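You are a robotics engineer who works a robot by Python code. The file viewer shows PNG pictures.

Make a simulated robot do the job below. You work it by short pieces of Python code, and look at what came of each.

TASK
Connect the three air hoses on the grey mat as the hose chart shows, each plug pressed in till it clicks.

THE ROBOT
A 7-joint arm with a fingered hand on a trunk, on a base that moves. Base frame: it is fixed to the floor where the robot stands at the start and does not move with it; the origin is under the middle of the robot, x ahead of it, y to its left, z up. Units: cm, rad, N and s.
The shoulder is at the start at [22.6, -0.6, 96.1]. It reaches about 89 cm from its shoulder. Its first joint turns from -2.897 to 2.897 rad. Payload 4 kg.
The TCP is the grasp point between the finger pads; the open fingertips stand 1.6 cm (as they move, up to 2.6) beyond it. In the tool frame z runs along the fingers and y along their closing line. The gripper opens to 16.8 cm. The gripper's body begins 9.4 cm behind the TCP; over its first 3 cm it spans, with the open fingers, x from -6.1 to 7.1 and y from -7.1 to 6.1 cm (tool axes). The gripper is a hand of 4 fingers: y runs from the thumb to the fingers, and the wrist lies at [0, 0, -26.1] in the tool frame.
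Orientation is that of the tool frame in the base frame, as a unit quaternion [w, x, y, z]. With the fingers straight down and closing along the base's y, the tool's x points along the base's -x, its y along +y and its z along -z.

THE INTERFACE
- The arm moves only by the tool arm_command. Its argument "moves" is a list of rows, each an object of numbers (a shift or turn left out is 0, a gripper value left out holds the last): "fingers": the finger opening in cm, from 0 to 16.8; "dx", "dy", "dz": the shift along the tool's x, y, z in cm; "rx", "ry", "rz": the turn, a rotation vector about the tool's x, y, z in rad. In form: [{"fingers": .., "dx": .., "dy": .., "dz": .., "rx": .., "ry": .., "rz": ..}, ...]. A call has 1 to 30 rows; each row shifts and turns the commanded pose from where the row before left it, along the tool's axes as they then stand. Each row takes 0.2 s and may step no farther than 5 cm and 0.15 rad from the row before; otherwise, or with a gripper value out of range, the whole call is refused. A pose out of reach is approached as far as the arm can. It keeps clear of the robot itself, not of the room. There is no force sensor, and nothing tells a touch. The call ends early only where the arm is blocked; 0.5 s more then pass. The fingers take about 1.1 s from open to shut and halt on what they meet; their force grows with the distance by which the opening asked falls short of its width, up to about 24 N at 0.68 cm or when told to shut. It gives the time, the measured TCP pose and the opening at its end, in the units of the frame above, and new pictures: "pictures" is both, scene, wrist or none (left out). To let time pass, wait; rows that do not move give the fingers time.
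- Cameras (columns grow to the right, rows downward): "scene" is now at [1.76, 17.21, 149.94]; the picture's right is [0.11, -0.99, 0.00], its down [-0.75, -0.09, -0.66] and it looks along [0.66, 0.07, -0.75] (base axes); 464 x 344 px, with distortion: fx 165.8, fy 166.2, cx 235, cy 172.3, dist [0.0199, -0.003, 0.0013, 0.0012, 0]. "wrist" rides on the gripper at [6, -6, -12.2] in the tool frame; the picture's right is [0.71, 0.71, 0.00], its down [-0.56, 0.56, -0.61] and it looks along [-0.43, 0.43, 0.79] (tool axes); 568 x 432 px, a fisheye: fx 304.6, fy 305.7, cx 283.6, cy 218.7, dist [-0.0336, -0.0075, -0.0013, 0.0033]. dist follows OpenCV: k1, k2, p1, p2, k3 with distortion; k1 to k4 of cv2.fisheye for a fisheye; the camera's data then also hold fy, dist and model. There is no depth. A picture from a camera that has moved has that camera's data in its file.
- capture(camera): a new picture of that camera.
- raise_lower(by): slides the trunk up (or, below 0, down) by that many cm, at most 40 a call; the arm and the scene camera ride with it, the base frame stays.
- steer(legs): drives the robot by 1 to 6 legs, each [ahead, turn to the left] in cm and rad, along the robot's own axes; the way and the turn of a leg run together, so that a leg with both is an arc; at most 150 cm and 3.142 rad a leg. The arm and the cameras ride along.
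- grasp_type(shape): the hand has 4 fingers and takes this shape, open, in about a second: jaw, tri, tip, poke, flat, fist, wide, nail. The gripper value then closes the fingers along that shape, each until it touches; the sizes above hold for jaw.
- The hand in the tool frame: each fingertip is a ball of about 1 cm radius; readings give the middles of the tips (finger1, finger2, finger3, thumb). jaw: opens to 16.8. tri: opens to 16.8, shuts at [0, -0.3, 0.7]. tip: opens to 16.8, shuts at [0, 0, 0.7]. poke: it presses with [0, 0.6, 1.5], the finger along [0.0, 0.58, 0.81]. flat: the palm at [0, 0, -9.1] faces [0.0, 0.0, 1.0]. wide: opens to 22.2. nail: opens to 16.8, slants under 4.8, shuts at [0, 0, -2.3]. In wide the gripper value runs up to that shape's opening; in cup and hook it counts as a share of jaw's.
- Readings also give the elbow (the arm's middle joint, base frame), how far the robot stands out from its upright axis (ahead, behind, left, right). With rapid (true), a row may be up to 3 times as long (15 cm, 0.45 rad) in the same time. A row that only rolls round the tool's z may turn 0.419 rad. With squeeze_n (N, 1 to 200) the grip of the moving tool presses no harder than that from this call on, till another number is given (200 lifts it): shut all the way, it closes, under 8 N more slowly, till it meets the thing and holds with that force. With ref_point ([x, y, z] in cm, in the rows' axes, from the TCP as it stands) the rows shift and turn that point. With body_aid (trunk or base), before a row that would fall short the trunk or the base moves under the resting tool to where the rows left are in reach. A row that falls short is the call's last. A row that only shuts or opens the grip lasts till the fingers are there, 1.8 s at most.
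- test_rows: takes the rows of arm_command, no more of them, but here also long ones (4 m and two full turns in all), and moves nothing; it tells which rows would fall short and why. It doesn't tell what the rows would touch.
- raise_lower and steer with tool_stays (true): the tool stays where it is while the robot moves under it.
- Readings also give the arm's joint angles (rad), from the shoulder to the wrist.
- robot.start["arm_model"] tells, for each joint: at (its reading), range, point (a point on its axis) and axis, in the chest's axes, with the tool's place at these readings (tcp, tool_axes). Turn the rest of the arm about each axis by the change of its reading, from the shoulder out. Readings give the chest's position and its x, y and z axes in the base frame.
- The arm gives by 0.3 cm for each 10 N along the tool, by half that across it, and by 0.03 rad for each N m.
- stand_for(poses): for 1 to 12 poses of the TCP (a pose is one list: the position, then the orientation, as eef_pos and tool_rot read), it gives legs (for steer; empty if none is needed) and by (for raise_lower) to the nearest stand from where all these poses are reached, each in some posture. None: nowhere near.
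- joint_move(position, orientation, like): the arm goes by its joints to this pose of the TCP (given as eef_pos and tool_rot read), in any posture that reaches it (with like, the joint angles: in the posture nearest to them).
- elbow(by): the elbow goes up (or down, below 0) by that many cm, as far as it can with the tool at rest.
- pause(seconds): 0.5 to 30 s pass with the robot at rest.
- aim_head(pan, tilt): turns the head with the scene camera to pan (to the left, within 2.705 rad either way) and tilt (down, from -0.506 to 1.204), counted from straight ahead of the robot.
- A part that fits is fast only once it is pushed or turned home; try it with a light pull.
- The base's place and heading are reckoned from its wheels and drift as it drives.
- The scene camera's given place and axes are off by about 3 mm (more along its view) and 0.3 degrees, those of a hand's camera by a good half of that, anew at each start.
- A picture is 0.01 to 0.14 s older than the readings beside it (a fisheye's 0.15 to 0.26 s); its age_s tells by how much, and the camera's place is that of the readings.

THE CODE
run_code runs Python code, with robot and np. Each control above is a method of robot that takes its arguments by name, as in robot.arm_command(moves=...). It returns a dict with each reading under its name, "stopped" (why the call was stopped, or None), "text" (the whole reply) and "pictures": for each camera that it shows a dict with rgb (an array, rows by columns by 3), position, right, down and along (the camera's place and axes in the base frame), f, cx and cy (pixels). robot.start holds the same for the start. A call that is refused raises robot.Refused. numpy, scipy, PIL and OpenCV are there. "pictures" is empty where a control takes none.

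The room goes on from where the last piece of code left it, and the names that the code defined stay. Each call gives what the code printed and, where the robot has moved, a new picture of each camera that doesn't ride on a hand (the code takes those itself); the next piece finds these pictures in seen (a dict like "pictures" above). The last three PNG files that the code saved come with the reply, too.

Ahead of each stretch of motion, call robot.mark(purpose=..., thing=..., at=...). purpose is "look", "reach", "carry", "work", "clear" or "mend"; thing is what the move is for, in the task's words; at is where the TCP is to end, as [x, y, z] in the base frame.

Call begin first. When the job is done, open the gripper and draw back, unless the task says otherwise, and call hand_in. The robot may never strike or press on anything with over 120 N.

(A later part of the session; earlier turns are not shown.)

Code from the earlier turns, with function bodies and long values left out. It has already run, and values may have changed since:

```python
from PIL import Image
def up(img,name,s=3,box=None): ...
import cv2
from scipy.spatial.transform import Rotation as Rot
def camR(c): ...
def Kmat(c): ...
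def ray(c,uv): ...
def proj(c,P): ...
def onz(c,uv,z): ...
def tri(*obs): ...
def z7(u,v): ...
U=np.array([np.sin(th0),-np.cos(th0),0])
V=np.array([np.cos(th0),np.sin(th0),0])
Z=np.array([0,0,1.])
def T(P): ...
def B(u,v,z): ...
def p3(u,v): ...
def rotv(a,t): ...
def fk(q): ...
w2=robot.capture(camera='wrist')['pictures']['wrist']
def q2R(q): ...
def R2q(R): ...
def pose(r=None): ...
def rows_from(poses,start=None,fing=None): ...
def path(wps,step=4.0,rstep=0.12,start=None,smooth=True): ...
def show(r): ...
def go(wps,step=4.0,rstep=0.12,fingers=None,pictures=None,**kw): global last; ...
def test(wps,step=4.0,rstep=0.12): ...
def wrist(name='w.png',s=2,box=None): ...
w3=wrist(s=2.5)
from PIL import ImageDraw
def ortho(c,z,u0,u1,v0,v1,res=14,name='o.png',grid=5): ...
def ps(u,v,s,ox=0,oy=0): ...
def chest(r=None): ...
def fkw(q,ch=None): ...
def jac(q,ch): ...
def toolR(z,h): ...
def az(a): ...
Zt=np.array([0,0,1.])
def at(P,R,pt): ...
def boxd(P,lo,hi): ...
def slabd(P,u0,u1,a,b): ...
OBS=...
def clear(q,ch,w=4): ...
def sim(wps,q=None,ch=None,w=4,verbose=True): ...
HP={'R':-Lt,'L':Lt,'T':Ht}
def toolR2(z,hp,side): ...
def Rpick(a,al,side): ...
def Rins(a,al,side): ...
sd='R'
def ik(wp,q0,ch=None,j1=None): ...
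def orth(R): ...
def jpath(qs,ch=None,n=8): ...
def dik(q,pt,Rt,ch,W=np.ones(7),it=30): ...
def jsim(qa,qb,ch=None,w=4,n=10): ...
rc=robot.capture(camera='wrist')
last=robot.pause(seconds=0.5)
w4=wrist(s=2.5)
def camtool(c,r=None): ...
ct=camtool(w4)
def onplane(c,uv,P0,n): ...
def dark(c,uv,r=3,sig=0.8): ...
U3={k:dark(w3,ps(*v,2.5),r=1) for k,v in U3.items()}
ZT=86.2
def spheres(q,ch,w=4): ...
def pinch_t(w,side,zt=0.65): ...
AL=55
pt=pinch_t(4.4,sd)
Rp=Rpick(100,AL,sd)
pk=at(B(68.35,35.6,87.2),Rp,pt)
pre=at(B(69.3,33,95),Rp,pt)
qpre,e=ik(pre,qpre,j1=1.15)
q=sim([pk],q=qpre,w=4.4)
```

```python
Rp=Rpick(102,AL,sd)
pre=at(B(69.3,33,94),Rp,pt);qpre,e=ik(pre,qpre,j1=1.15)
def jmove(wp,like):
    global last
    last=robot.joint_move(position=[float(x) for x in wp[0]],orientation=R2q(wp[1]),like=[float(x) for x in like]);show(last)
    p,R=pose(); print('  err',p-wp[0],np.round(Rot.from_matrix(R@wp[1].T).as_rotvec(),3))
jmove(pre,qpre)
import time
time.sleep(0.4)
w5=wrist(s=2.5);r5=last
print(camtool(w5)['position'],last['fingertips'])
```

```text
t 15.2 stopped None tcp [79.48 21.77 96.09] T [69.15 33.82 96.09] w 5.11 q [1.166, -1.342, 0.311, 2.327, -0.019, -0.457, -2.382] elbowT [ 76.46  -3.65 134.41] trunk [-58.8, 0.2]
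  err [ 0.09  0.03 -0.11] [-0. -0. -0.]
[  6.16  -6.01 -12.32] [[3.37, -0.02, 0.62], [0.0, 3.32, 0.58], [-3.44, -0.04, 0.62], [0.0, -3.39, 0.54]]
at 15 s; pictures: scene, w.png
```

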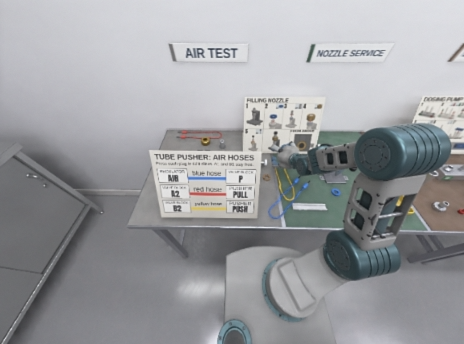

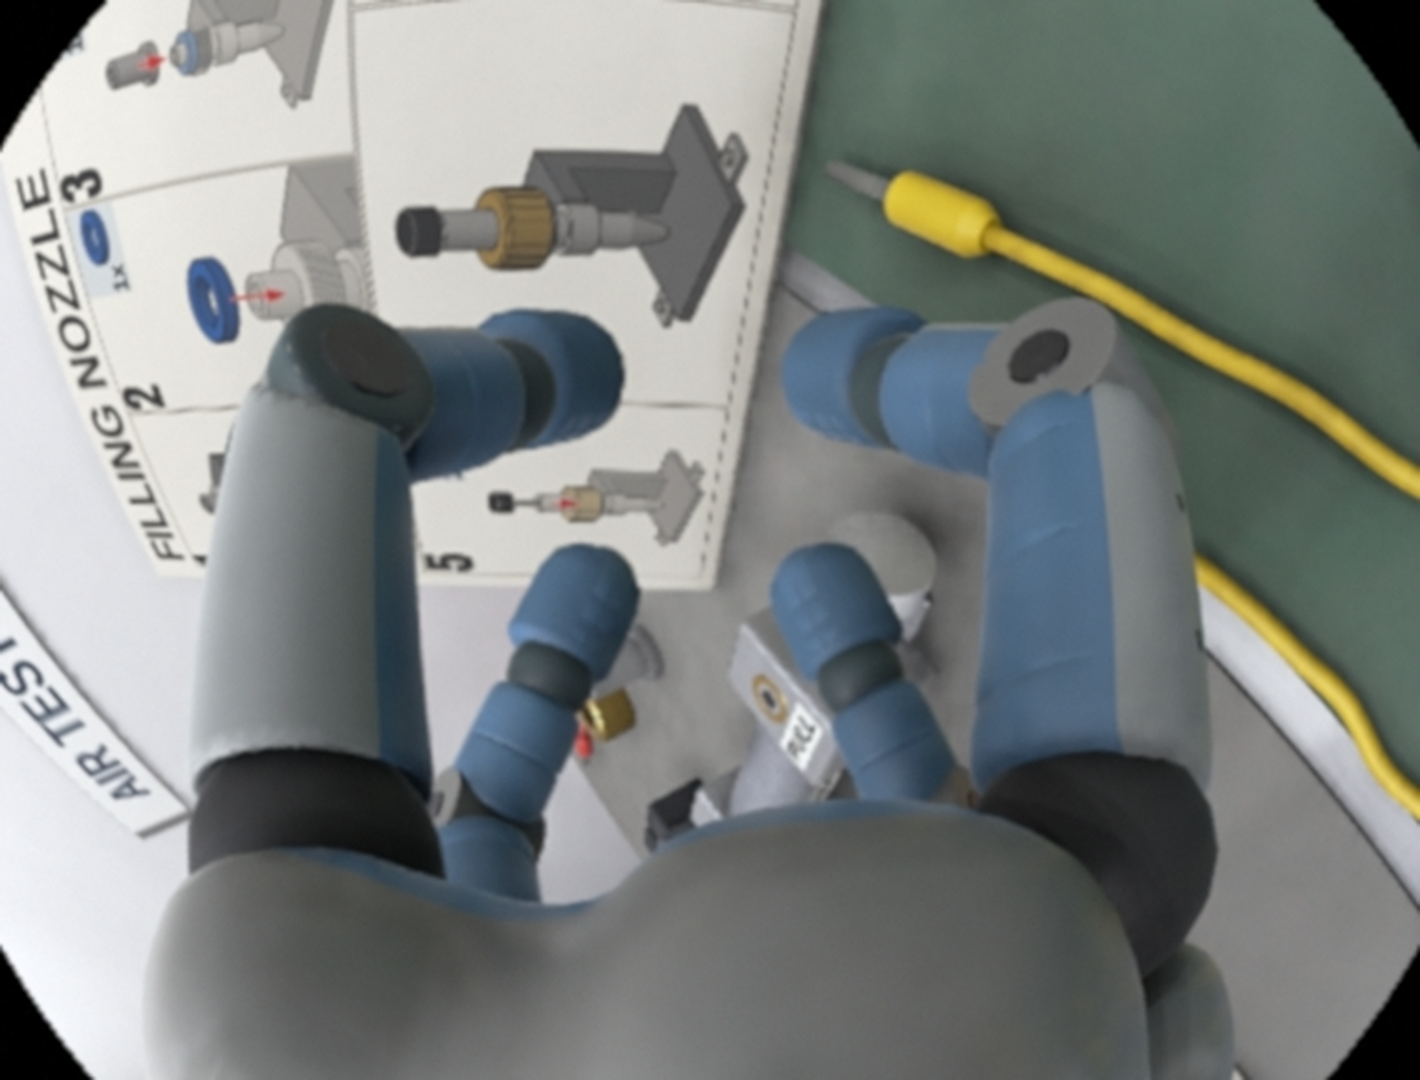

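```python
from scipy.optimize import least_squares
def colness(c,col):
    im=c['rgb'].astype(np.float32);R_,G_,B_=im[...,0],im[...,1],im[...,2]
    return {'y':(R_+G_)/2-B_,'r':R_-(G_+B_)/2,'b':B_-(R_+G_)/2}[col]
def contour(c,col,uv,rad,frac=0.5,S=6):
    g=colness(c,col);x0=max(0,int(uv[0]-rad));y0=max(0,int(uv[1]-rad));P=g[y0:int(uv[1]+rad)+1,x0:int(uv[0]+rad)+1]
    hi=np.percentile(P[P>0.6*P.max()],60);lo=np.percentile(P,25)
    Q=cv2.resize(P,None,fx=S,fy=S,interpolation=cv2.INTER_CUBIC)
    cs,_=cv2.findContours((Q>lo+frac*(hi-lo)).astype(np.uint8),cv2.RETR_LIST,cv2.CHAIN_APPROX_NONE)
    pts=np.concatenate([k[:,0] for k in cs])[::3].astype(float)
    pts=pts[(pts>1).all(1)&(pts[:,0]<Q.shape[1]-2)&(pts[:,1]<Q.shape[0]-2)]
    return (pts+.5)/S-.5+[x0,y0]
def circ(C,d,r,n=24):
    a=np.cross(d,[0.3,0.5,0.81]);a/=np.linalg.norm(a);b=np.cross(d,a);t=np.linspace(0,2*np.pi,n,endpoint=False)
    return C+r*(np.cos(t)[:,None]*a+np.sin(t)[:,None]*b)
def bodypts(F,d,rb=0.82,Lb=3.0,ch=0.45,rr=0.5):
    return np.r_[circ(F,d,rb),circ(F-d*(Lb-ch),d,rb),circ(F-d*Lb,d,rr)]
def hull(c,P): return cv2.convexHull(proj(c,P).astype(np.float32))
def sdist(H,pts): return np.array([cv2.pointPolygonTest(H,(float(x),float(y)),True) for x,y in pts])
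def dirv(a,e): return az(a)*np.cos(np.radians(e))+Z*np.sin(np.radians(e))
def overlay(c,curves,name,box,s=8,pts=None):
    im=Image.fromarray(c['rgb']).crop(box);im=im.resize((im.width*s,im.height*s),Image.LANCZOS);d=ImageDraw.Draw(im)
    f=lambda q:[((x-box[0]+.5)*s,(y-box[1]+.5)*s) for x,y in q]
    for q in curves:
        q=np.array(q).reshape(-1,2);d.line(f(np.r_[q,q[:1]]),fill=(255,0,255),width=1)
    if pts is not None:
        for x,y in f(np.array(pts).reshape(-1,2)): d.ellipse([x-1.5,y-1.5,x+1.5,y+1.5],fill=(0,255,0))
    im.save(name);return im
F0=B(73.1,38.5,87);d0=dirv(95,0)
obs=[]
for c,rad in ((w4,20),(w5,34),(w2,14)):
    pts=contour(c,'y',proj(c,F0-1.5*d0),rad);H=hull(c,bodypts(F0,d0));obs.append((c,pts[abs(sdist(H,pts))<3]))
def res(x):
    F=B(*x[:3]);d=dirv(x[3],x[4]);return np.concatenate([sdist(hull(c,bodypts(F,d,*x[5:9])),p) for c,p in obs])
sol=least_squares(res,[73.1,38.5,87,95,0,0.82,3.0,0.45,0.5],loss='cauchy',f_scale=0.4,diff_step=None,x_scale=[.1,.1,.1,2,2,.1,.1,.1,.1],jac=lambda x:np.array([(res(x+h)-res(x-h))/(2*h.sum()) for h in np.diag([.01,.01,.01,.2,.2,.01,.01,.01,.01])]).T)
x=sol.x;print(x,np.median(abs(sol.fun)))
F=B(*x[:3]);d=dirv(x[3],x[4])
print('tip',T(tri((w4,ps(542,128,2.5)),(w5,ps(828,168,2.5)))[0]))
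overlay(w5,[hull(w5,bodypts(F,d,*x[5:9])),hull(w5,np.r_[circ(F,d,.35),circ(F+2.8*d,d,.35)])],'a.png',(315,45,425,120),10,obs[1][1])
overlay(w4,[hull(w4,bodypts(F,d,*x[5:9])),hull(w4,np.r_[circ(F,d,.35),circ(F+2.8*d,d,.35)])],'b.png',(205,10,295,90),10,obs[0][1])
up(w5['rgb'],'c.png',12,(280,240,350,320))
```

```text
[73.05 38.24 87.11 97.73 -3.98  0.77  3.79  1.31  0.  ] 0.13640979141443468
tip [72.83 41.05 87.39]
at 15 s; pictures: a.png, b.png, c.png
```

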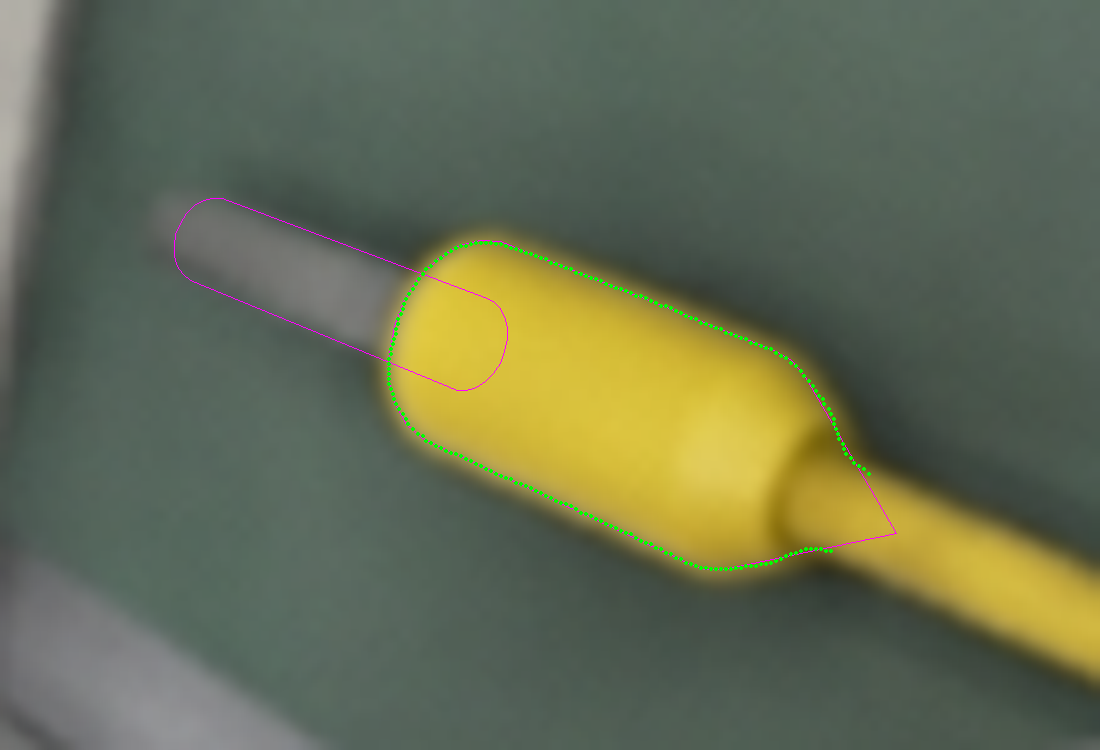

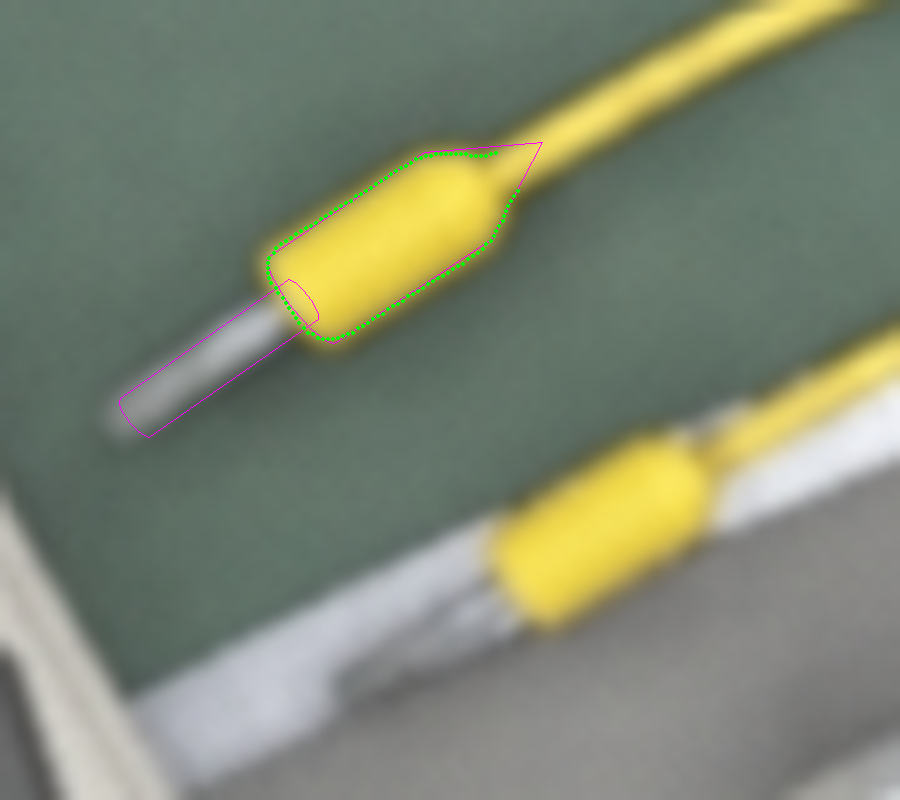

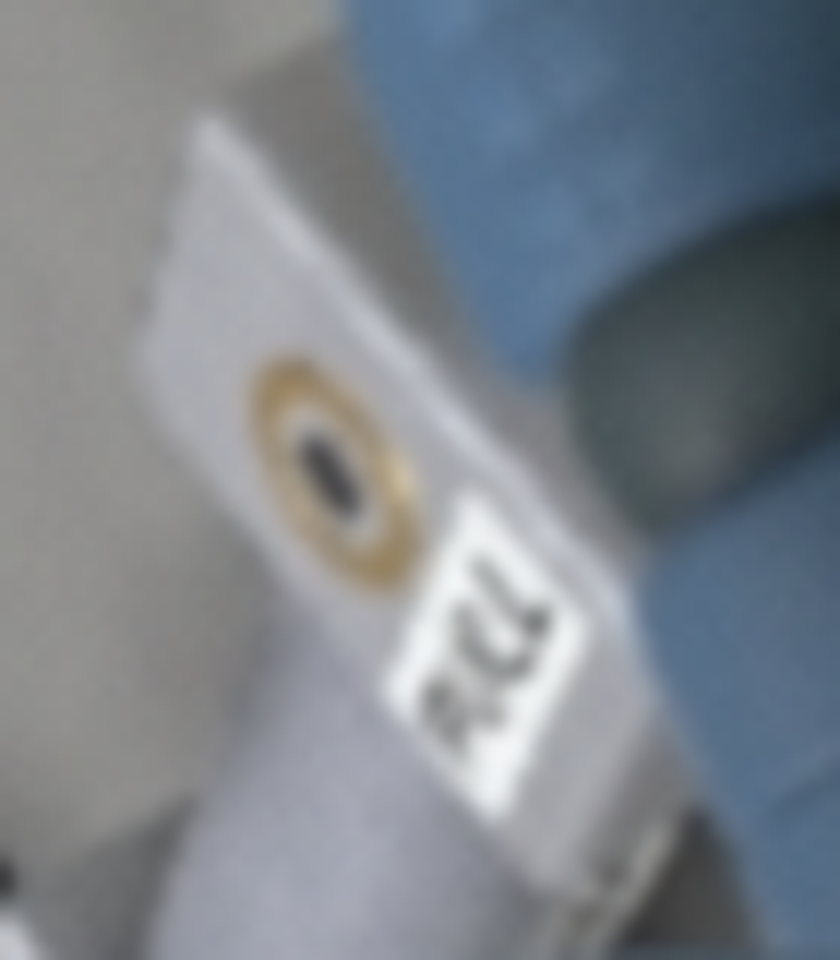

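```python
ZT=86.37
def bodypts(F,d,rb=0.79,Lb=3.05,ch=0.55,rr=0.48):
    return np.r_[circ(F,d,rb),circ(F-d*(Lb-ch),d,rb),circ(F-d*Lb,d,rr)]
def stempts(F,d): return np.r_[circ(F,d,.32),circ(F+2.75*d,d,.32),circ(F+3.0*d,d,.2)]
def lsq(res,x0,hs,fs=0.4):
    J=lambda x:np.array([(res(x+h)-res(x-h))/(2*h.sum()) for h in np.diag(hs)]).T
    return least_squares(res,x0,jac=J,loss='cauchy',f_scale=fs,x_scale=np.array(hs)*10)
def fitflat(cams,col,u,v,a,z=None,gate=3.5):
    z=z or ZT+0.8;x=np.array([u,v,a],float)
    for g in (gate,1.5):
        F=B(x[0],x[1],z);d=dirv(x[2],0);obs=[]
        for c in cams:
            rad=3.0*305/np.linalg.norm(F-c['position'])
            pts=contour(c,col,proj(c,F-1.5*d),rad);H=hull(c,bodypts(F,d));obs.append((c,pts[abs(sdist(H,pts))<g]))
        res=lambda x:np.concatenate([sdist(hull(c,bodypts(B(x[0],x[1],z),dirv(x[2],0))),p) for c,p in obs])
        s_=lsq(res,x,[.01,.01,.2]);x=s_.x
    print('flat fit',x,'res',np.median(abs(s_.fun)),len(s_.fun));return x
for c in (w3,w4): fitflat([c],'y',68.15,37.6,97)
for c in (w4,w5): fitflat([c],'y',73.1,38.3,97)
P,e=tri((w3,U3['PULL']),(w4,ps(783,344,2.5)),(w5,ps(332,476,12,280,240)));print(T(P),e)
```

```text
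flat fit [68.19 37.68 97.98] res 0.20411809461327055 88
flat fit [68.17 37.54 97.13] res 0.20792155948554492 108
flat fit [73.09 38.31 95.93] res 0.0856696625313743 109
flat fit [73.06 38.22 97.4 ] res 0.32918918996836327 213
[57.24 34.44 91.4 ] [array([ 0.9, -0.6]), array([0.2, 0. ]), array([-1.2, -1.5])]
at 15 s; pictures: none, as the robot has not moved
```

```python
print(T(tri((w3,ps(178,103,6,170,0)),(w4,ps(740,228,2.5)))[0]))
for uu in (63.8,64.2,64.6):
    print(uu,[T(onplane(w5,ps(*a,2.5),B(uu,0,0),U)) for a in [(870,511),(936,565),(915,592),(830,530)]])
for zz in (89,90.5):
    print(zz,[T(onz(w3,ps(*a,6,170,0),zz)) for a in [(115,135),(210,42),(147,170),(243,70)]])
def dcyl(P,u0,u1,v,z,r): return np.hypot(np.maximum(0,np.maximum(u0-P[:,0],P[:,0]-u1)),np.maximum(0,np.hypot(P[:,1]-v,P[:,2]-z)-r))
OBS['pusher']=lambda P:np.minimum(boxd(P,(41,30.6,ZT),(59.5,37.1,91.7)),dcyl(P,59,64.3,34.0,89,1.75))
for a in (97,100,103):
    pk=at(B(68.41,35.57,87.4),Rpick(a,AL,sd),pt);q,e=ik(pk,last['joint angles']);print(a,clear(q,chest(),4.4)[:3])
```

```text
[63.43 34.07 89.5 ]
63.8 [array([63.8 , 35.48, 87.92]), array([63.8 , 32.76, 87.57]), array([63.8 , 32.34, 88.95]), array([63.8 , 35.46, 89.66])]
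64.2 [array([64.2 , 35.23, 88.31]), array([64.2 , 32.58, 87.96]), array([64.2 , 32.17, 89.31]), array([64.2 , 35.21, 89.99])]
64.6 [array([64.6 , 34.98, 88.69]), array([64.6 , 32.4 , 88.36]), array([64.6 , 32.  , 89.66]), array([64.6 , 34.97, 90.33])]
89 [array([64.22, 35.74, 89.  ]), array([64.01, 32.54, 89.  ]), array([62.96, 35.93, 89.  ]), array([62.87, 32.58, 89.  ])]
90.5 [array([63.88, 35.44, 90.5 ]), array([63.68, 32.34, 90.5 ]), array([62.67, 35.62, 90.5 ]), array([62.58, 32.38, 90.5 ])]
97 [(0.0, 'pusher', 'dist'), (0.3, 'table', 'dist'), (1.2, 'washer', 'prox')]
100 [(0.2, 'pusher', 'dist'), (0.3, 'table', 'dist'), (1.0, 'washer', 'prox')]
103 [(0.3, 'table', 'dist'), (0.4, 'pusher', 'dist'), (0.9, 'washer', 'prox')]
at 15 s; pictures: none, as the robot has not moved
```

```python
cmd=(pre[0].copy(),pre[1].copy())
def go(wps,step=4.0,rstep=0.12,fingers=None,ffrac=0.6,smooth=True,**kw):
    global last,cmd
    ps_=path(wps,step,rstep,start=cmd,smooth=smooth);f=None
    if fingers is not None:
        n=len(ps_);k=max(1,int(round(n*ffrac)));w0=last['gripper_width']
        k=max(1,min(k,int(abs(fingers-w0)/0.35)))
        f=[w0+(fingers-w0)*min(1,(i+1)/k) for i in range(n)];f=list(np.clip(f,0,16.8))
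    rows=rows_from(ps_,start=cmd,fing=f)
    for i in range(0,len(rows),30):
        last=robot.arm_command(moves=rows[i:i+30],**kw)
        if last['stopped']: print(last['text']);break
    cmd=wps[-1] if not last['stopped'] else pose()
    show(last)
    p,R=pose(); e=p-wps[-1][0]; print('  errT',np.array([e@U,e@V,e[2]]),np.round(Rot.from_matrix(R@wps[-1][1].T).as_rotvec()*1000),'tips',last['fingertips'])
    return last
def snap(name='w.png',s=2.5,box=None):
    time.sleep(0.35);return wrist(name,s,box)
def tipsT(r=None):
    r=r or last;p,R=pose(r);return np.array([T(p+R@np.array(t)) for t in r['fingertips']])
Rp=Rpick(102,AL,sd)
G=B(68.55,35.6,87.45)
go([at(G+[0,0,3]+0.3*U,Rp,pt),at(G,Rp,pt)],step=2,fingers=4.4)
print(tipsT())
w6=snap()
```

```text
t 16.7 stopped None tcp [81.47 23.45 89.76] T [68.33 36.3  89.76] w 4.36 q [1.105, -1.281, 0.581, 2.227, -0.023, -0.627, -2.386] elbowT [ 75.42   3.08 130.29] trunk [-58.8, 0.2]
  errT [-0.07 -0.03  0.11] [-2. -3. -1.] tips [[3.12, 0.05, 0.68], [0.01, 3.13, 0.69], [-3.04, -0.04, 0.68], [0.06, -3.13, 0.69]]
[[70.61 36.04 87.54]
 [66.32 35.15 87.54]
 [65.87 37.62 91.15]
 [70.15 38.53 91.15]]
at 17 s; pictures: scene, w.png
```

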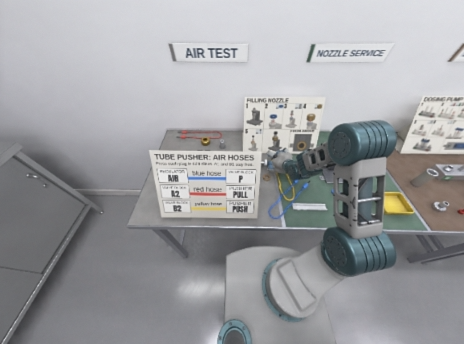

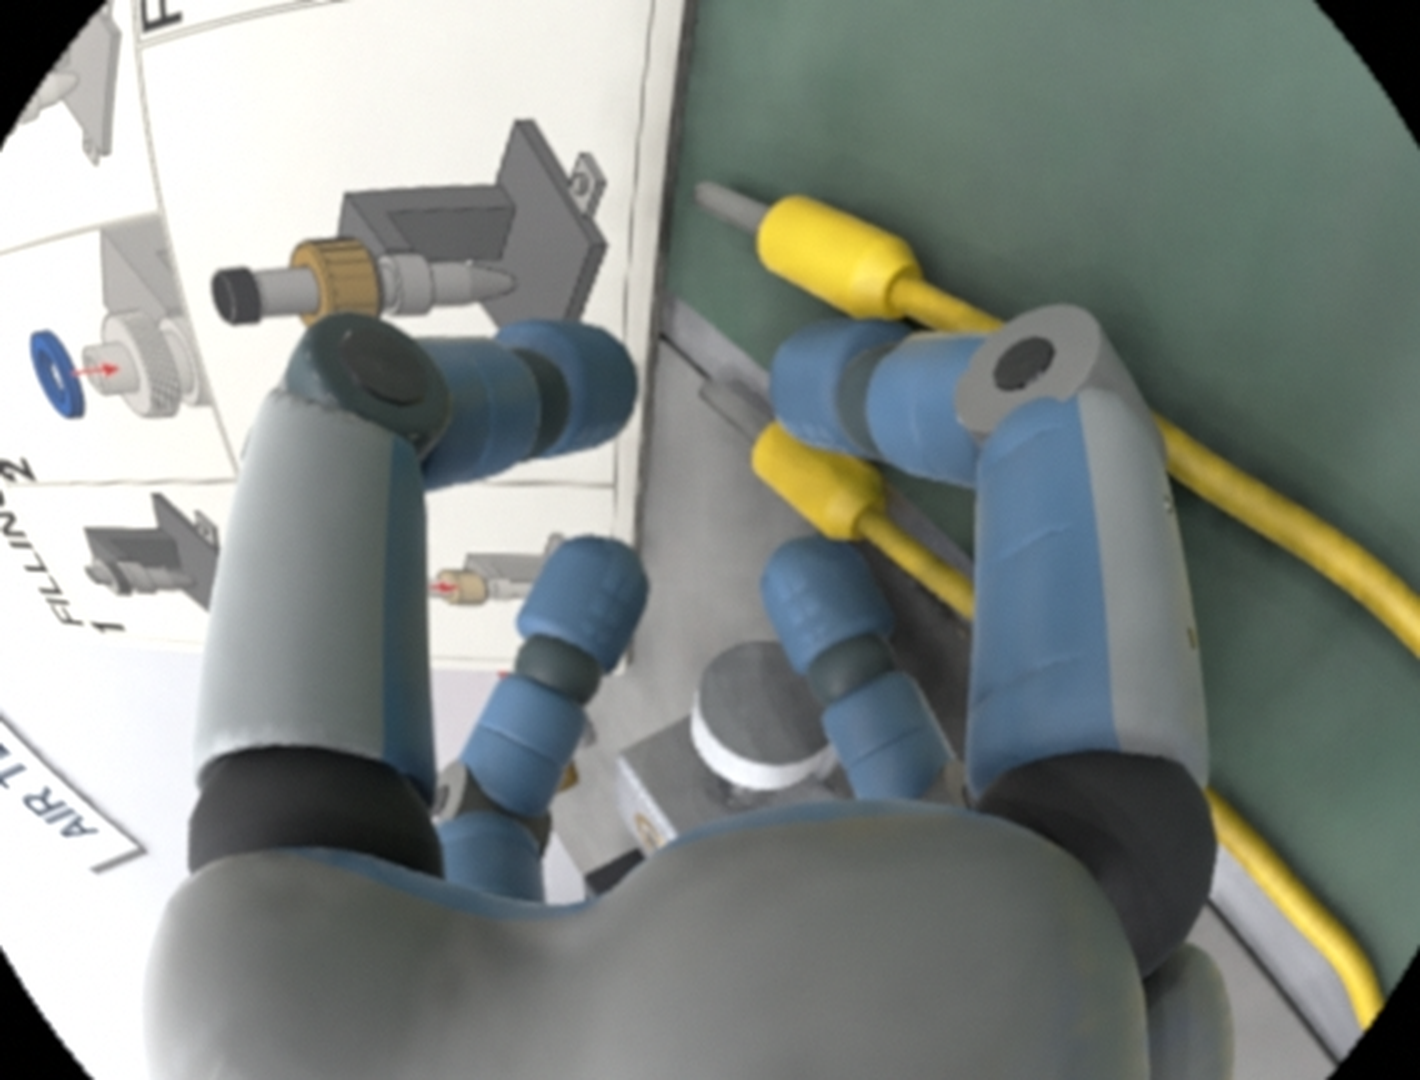

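```python
def fit3(cams,col,x0,gate=3.5,excl=None):
    x=np.array(x0,float)
    for g in (gate,1.5):
        F=B(*x[:3]);d=dirv(x[3],x[4]);obs=[]
        for c in cams:
            rad=3.0*305/np.linalg.norm(F-c['position'])
            pts=contour(c,col,proj(c,F-1.5*d),rad);H=hull(c,bodypts(F,d));pts=pts[abs(sdist(H,pts))<g]
            if excl and id(c) in excl: pts=pts[excl[id(c)](pts)]
            obs.append((c,pts))
        res=lambda x:np.concatenate([sdist(hull(c,bodypts(B(*x[:3]),dirv(x[3],x[4]))),p) for c,p in obs])
        s_=lsq(res,x,[.01,.01,.01,.2,.2]);x=s_.x
    print('fit',x,'res',np.median(abs(s_.fun)),len(s_.fun));return x,obs
xr,_=fit3([w4,w5,w6],'y',[73.07,38.25,87.17,97,0])
xl,ob=fit3([w4,w6,w3],'y',[68.16,37.55,87.1,97,0],excl={id(w6):lambda p:(p[:,1]-168)>0.36*(p[:,0]-305)+2})
F=B(*xl[:3]);d=dirv(*xl[3:]);Fr=B(*xr[:3]);dr=dirv(*xr[3:])
p,R=pose()
tc=[hull(w6,np.concatenate([circ(p+R@np.array(t),dd/np.linalg.norm(dd),0.95) for dd in np.random.randn(20,3)])) for t in last['fingertips']]
overlay(w6,[hull(w6,bodypts(F,d)),hull(w6,stempts(F,d)),hull(w6,bodypts(Fr,dr)),hull(w6,stempts(Fr,dr))]+tc,'a.png',(190,60,400,280),6,ob[1][1]);
```

```text
fit [73.   38.26 87.07 98.88 -5.24] res 0.260100639094348 609
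fit [ 68.1   37.39  86.95 101.8   -5.38] res 0.26791009766080226 363
at 17 s; pictures: a.png
```

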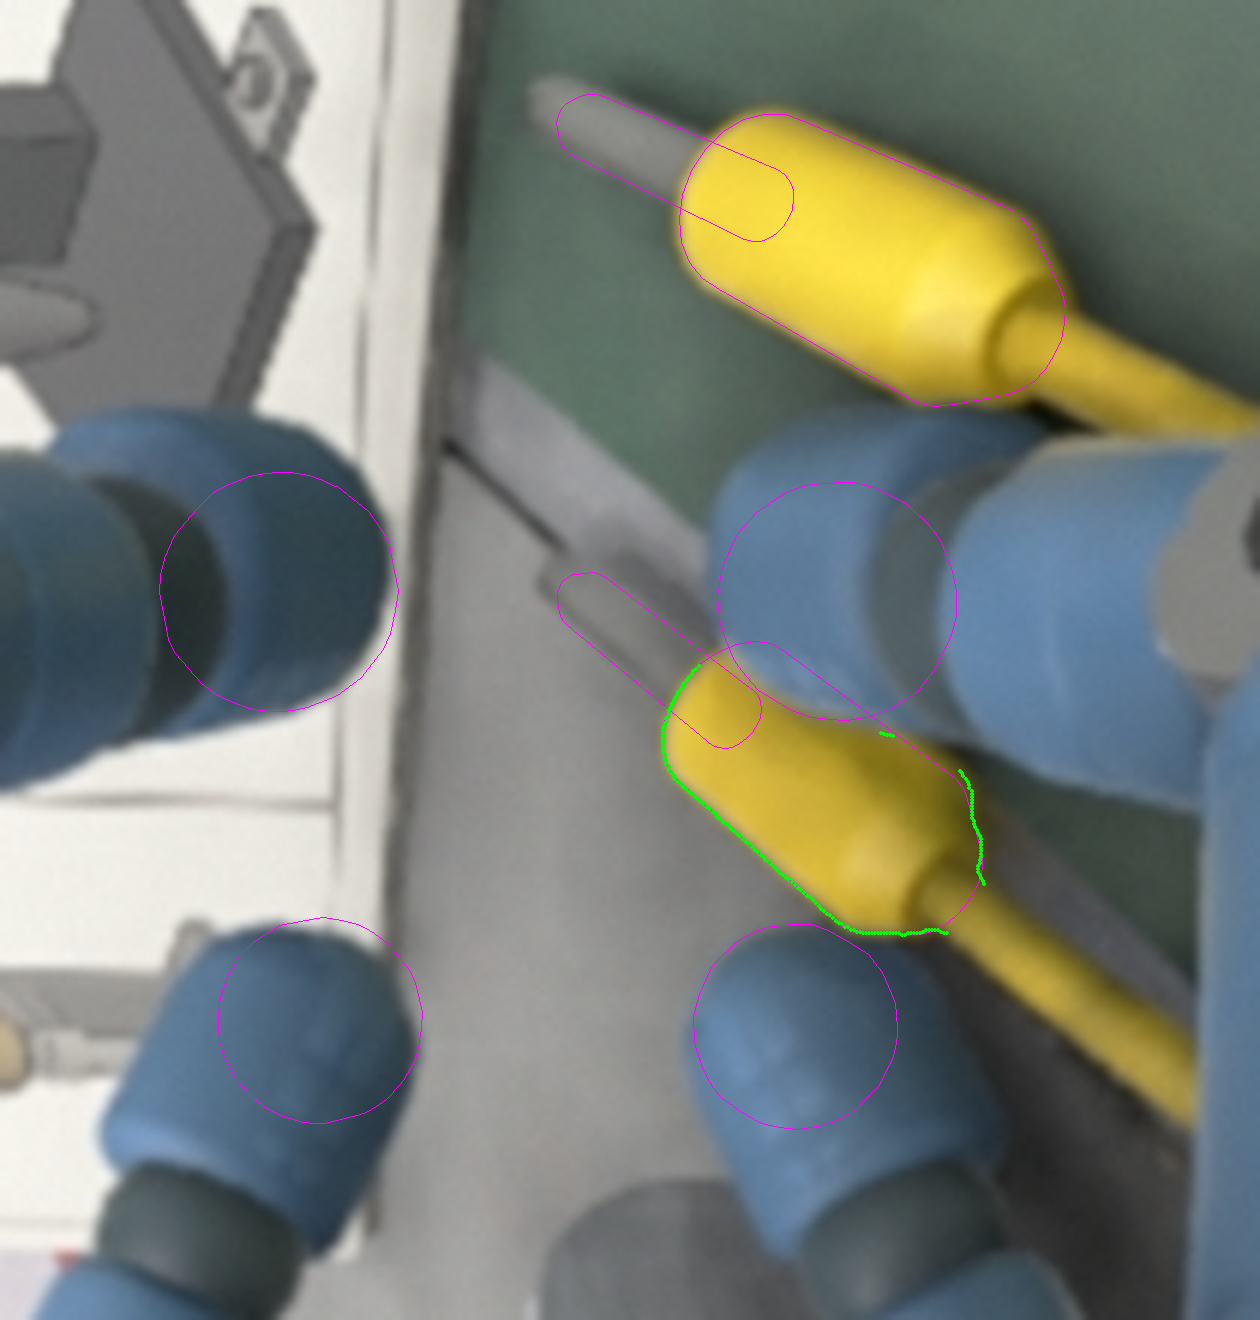

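```python
ptc=pinch_t(3.1,sd,0.68)
G=B(68.57,35.5,87.22)
tg=at(G,Rp,ptc)
rows=[{'fingers':3.6}]+rows_from([tg],start=cmd)+[{'fingers':2.3}]
print(rows)
last=robot.arm_command(moves=rows);cmd=tg;show(last);print(last['fingertips']);print(tipsT())
w7=snap()
```

```text
[{'fingers': 3.6}, {'dx': 0.49871213662132724, 'dy': 0.5004490978551731, 'dz': 0.018391193953683944, 'rx': 0.0, 'ry': 0.0, 'rz': 0.0}, {'fingers': 2.3}]
t 18.7 stopped None tcp [81.   23.23 89.16] T [68.36 35.78 89.16] w 2.29 q [1.11, -1.286, 0.595, 2.238, -0.024, -0.651, -2.388] elbowT [ 75.17   2.99 130.37] trunk [-58.8, 0.2]
[[2.09, 0.01, 0.79], [0.01, 2.03, 0.67], [-2.03, 0.0, 0.64], [-0.02, -2.05, 0.59]]
[[69.84 35.89 87.5 ]
 [67.02 35.21 87.59]
 [66.67 36.8  89.97]
 [69.48 37.37 90.03]]
at 19 s; pictures: scene, w.png
```

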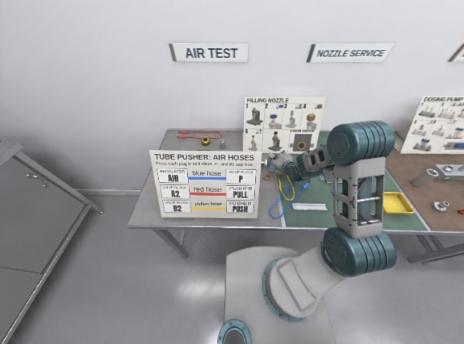

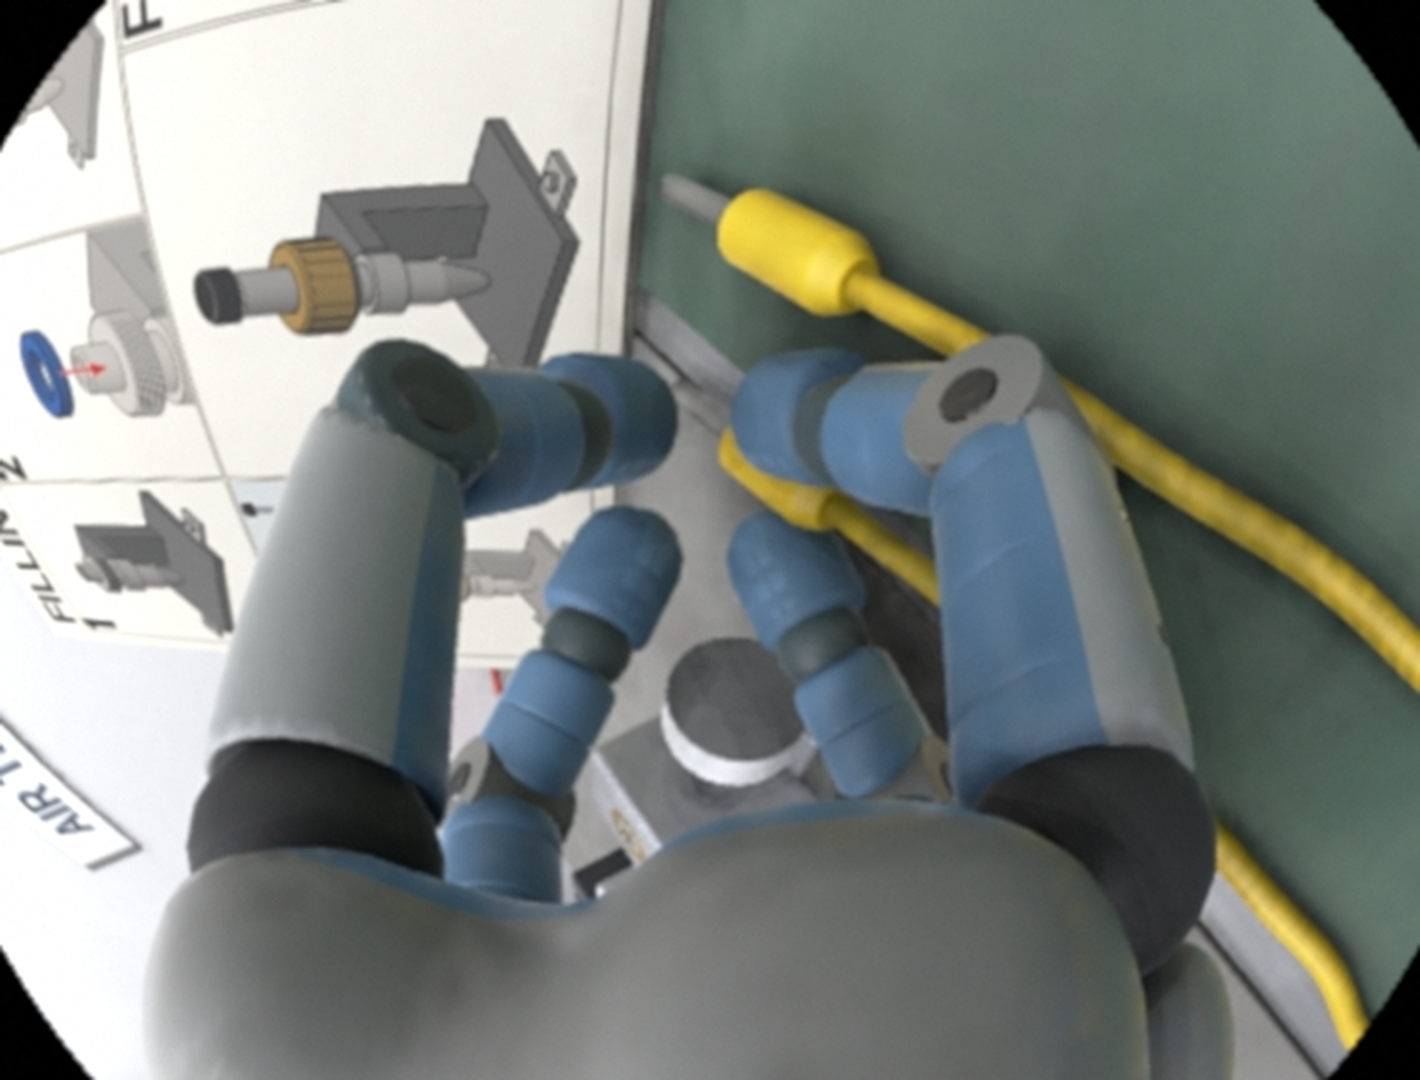

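```python
def ballh(c,C,r=0.95):
    dd=C-c['position'];dd/=np.linalg.norm(dd);return hull(c,circ(C,dd,r))
p,R=pose()
tc=[ballh(w7,p+R@np.array(t)) for t in last['fingertips']]
overlay(w7,[hull(w7,bodypts(F,d)),hull(w7,stempts(F,d)),hull(w7,bodypts(Fr,dr)),hull(w7,stempts(Fr,dr))]+tc,'a.png',(220,60,400,260),7);
print(last['text'])
```

```text
time_s: 18.7
eef_pos: [81.0, 23.23, 89.16]
tool_rot: [0.46, -0.563, 0.685, -0.047]
gripper_width: 2.29
shape: jaw
fingertips: [[2.09, 0.01, 0.79], [0.01, 2.03, 0.67], [-2.03, 0.0, 0.64], [-0.02, -2.05, 0.59]]
joint angles: [1.11, -1.286, 0.595, 2.238, -0.024, -0.651, -2.388]
elbow: [53.08, 4.74, 130.37]
joints allow a turn about the tool's z of: [6.109, -0.524]
trunk travel left (down, up): [-58.8, 0.2]
robot x, y, heading: [20.34, 3.94, 0.391]
stands out: [66.7, 25.6, 26.7, 26.7]
chest position: [20.14, 3.95, 110.63]
chest axes: [[0.9257, 0.3782, 0.0001], [-0.3782, 0.9257, -0.0001], [-0.0002, 0.0001, 1.0]]
head pan, tilt: [0.002, 0.902]
at 19 s; pictures: a.png
```

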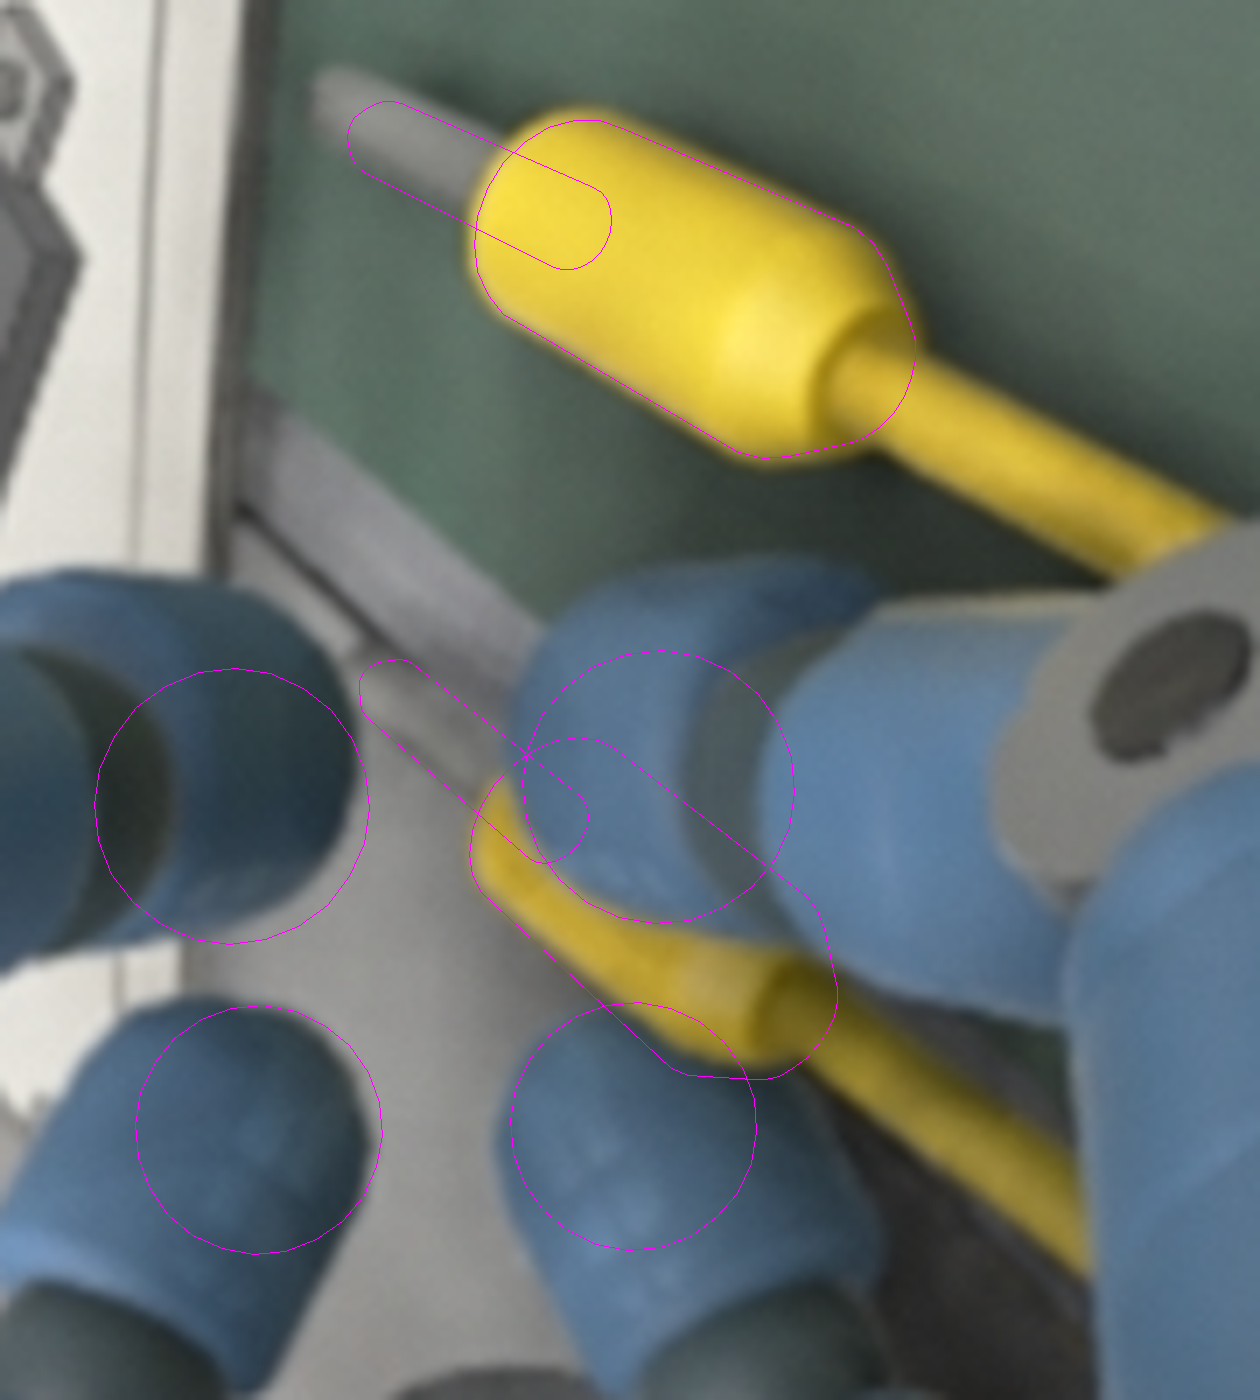

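```python
last=robot.arm_command(moves=[{'fingers':1.8}]);print(last['fingertips'],last['gripper_width'])
robot.mark(purpose='carry',thing='yellow hose, first plug',at=list(map(float,B(45,35,97))))
go([(cmd[0]+2.0*Z+0.3*U,cmd[1])],step=1.0)
w8=snap()
up(w8['rgb'],'a.png',7,(220,60,400,260))
```

```text
[[1.63, 0.03, 0.53], [-0.04, 1.63, 0.52], [-0.77, 0.02, 0.14], [0.03, -1.15, 0.29]] 2.01
t 21.5 stopped None tcp [81.24 22.98 91.05] T [68.68 35.91 91.05] w 1.74 q [1.119, -1.281, 0.525, 2.248, -0.035, -0.59, -2.4] elbowT [ 75.8    1.7  131.56] trunk [-58.8, 0.2]
  errT [-0.1  -0.04 -0.01] [-5. -2. -3.] tips [[1.79, -0.08, 0.71], [-0.08, 1.85, 0.72], [-1.73, 0.01, 0.62], [-0.04, -1.88, 0.72]]
at 21 s; pictures: scene, w.png, a.png
```

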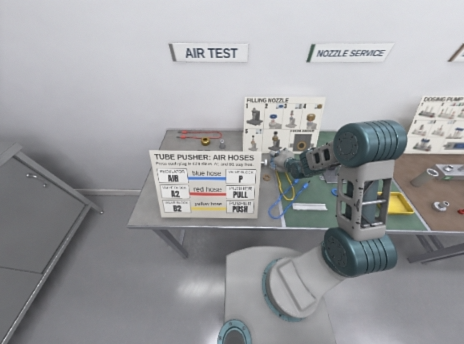

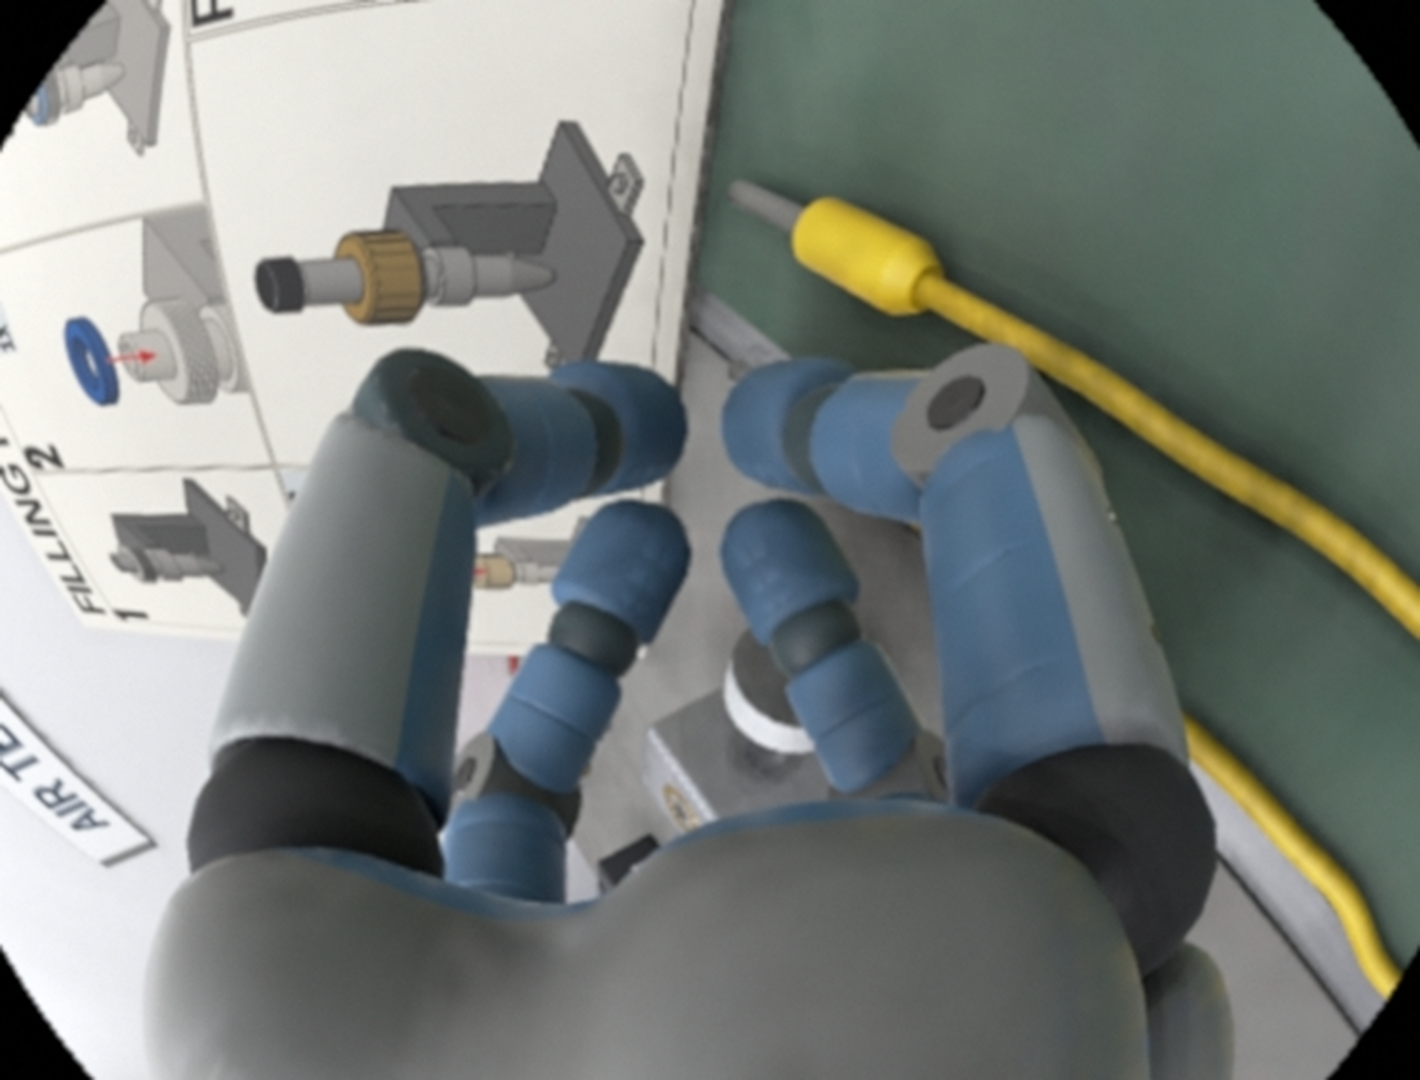

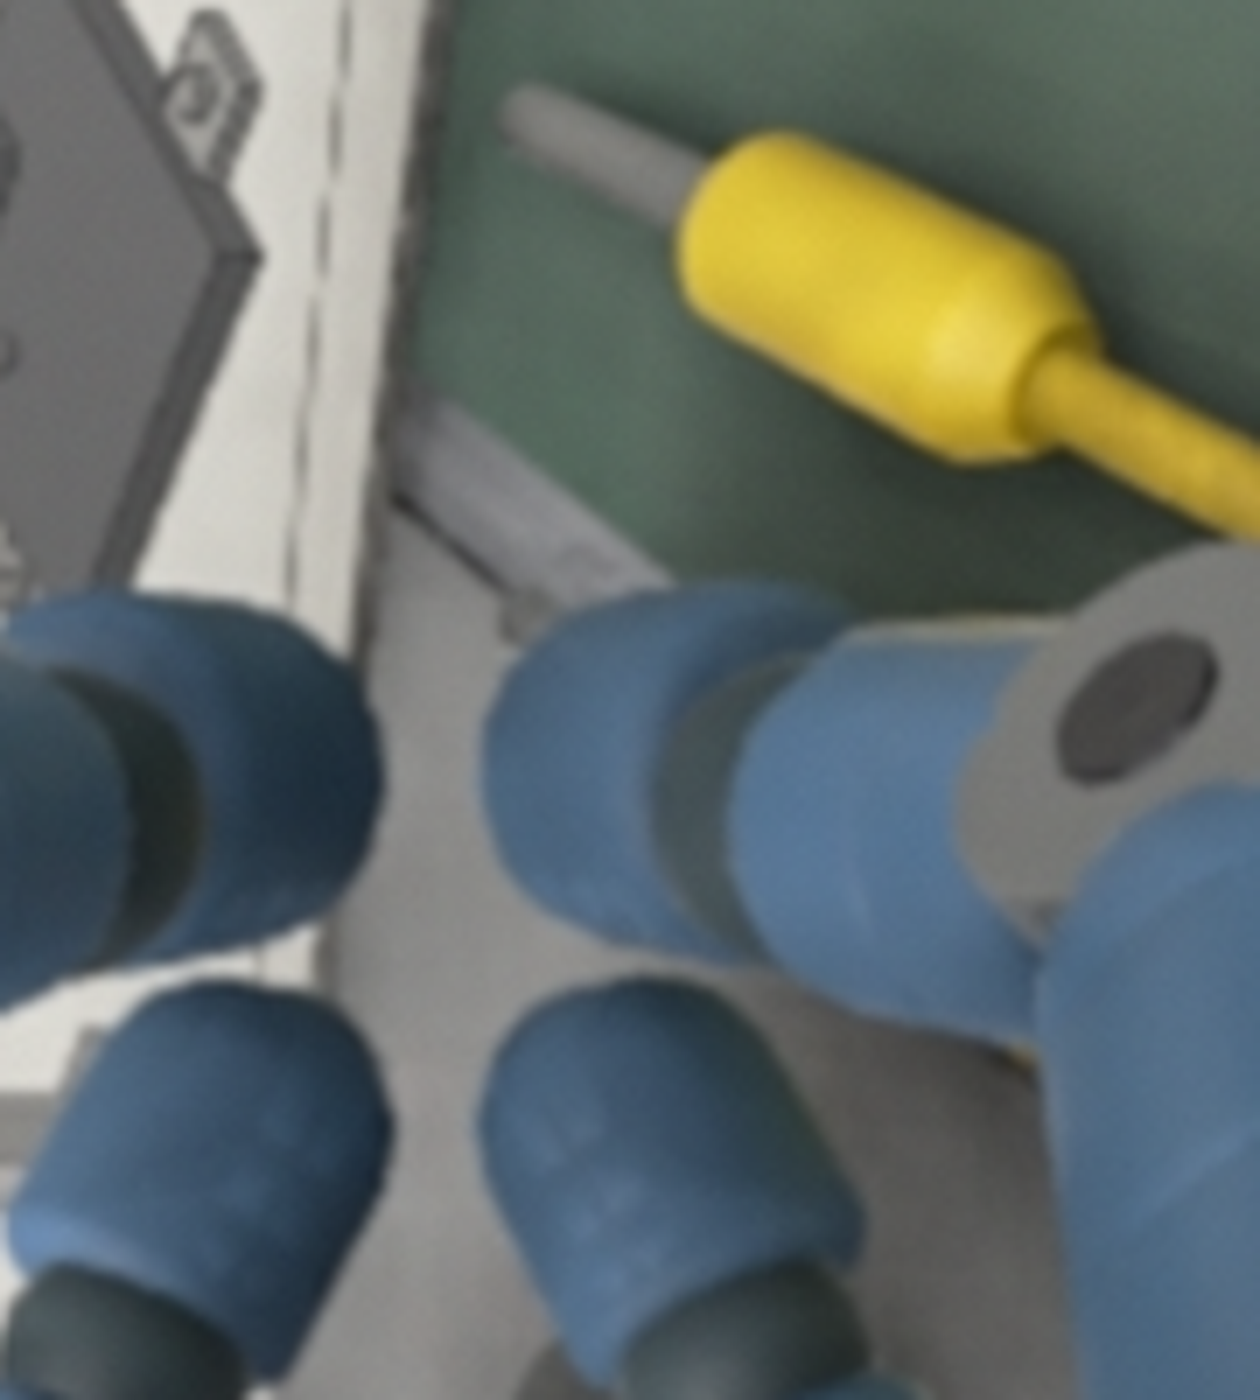

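```python
r8=last
cams=dict(w2=w2,w3=w3,w4=w4,w5=w5,w6=w6,w7=w7,w8=w8)
C0=B(51.43,43.22,87.0);C1=B(51.43,55.6,113.7);ev=(C1-C0)/np.linalg.norm(C1-C0)
def rect(c,P0,e1,e2,W,H,res):
    xs=np.arange(0,W,1/res);ys=np.arange(H,0,-1/res);XX,YY=np.meshgrid(xs,ys)
    uv=proj(c,P0+XX.reshape(-1,1)*e1+YY.reshape(-1,1)*e2).astype(np.float32).reshape(len(ys),len(xs),2)
    return cv2.remap(c['rgb'],uv[...,0],uv[...,1],cv2.INTER_CUBIC),uv
RR={k:rect(c,C0-2*U-2*ev,U,ev,44,32,10) for k,c in cams.items()}
ims=[RR[k][0] for k in RR]+[np.zeros_like(RR['w2'][0])]*2
Image.fromarray(np.vstack([np.hstack(ims[i:i+3]) for i in (0,3,6)])).save('a.png')
```

```text
at 21 s; pictures: a.png
```

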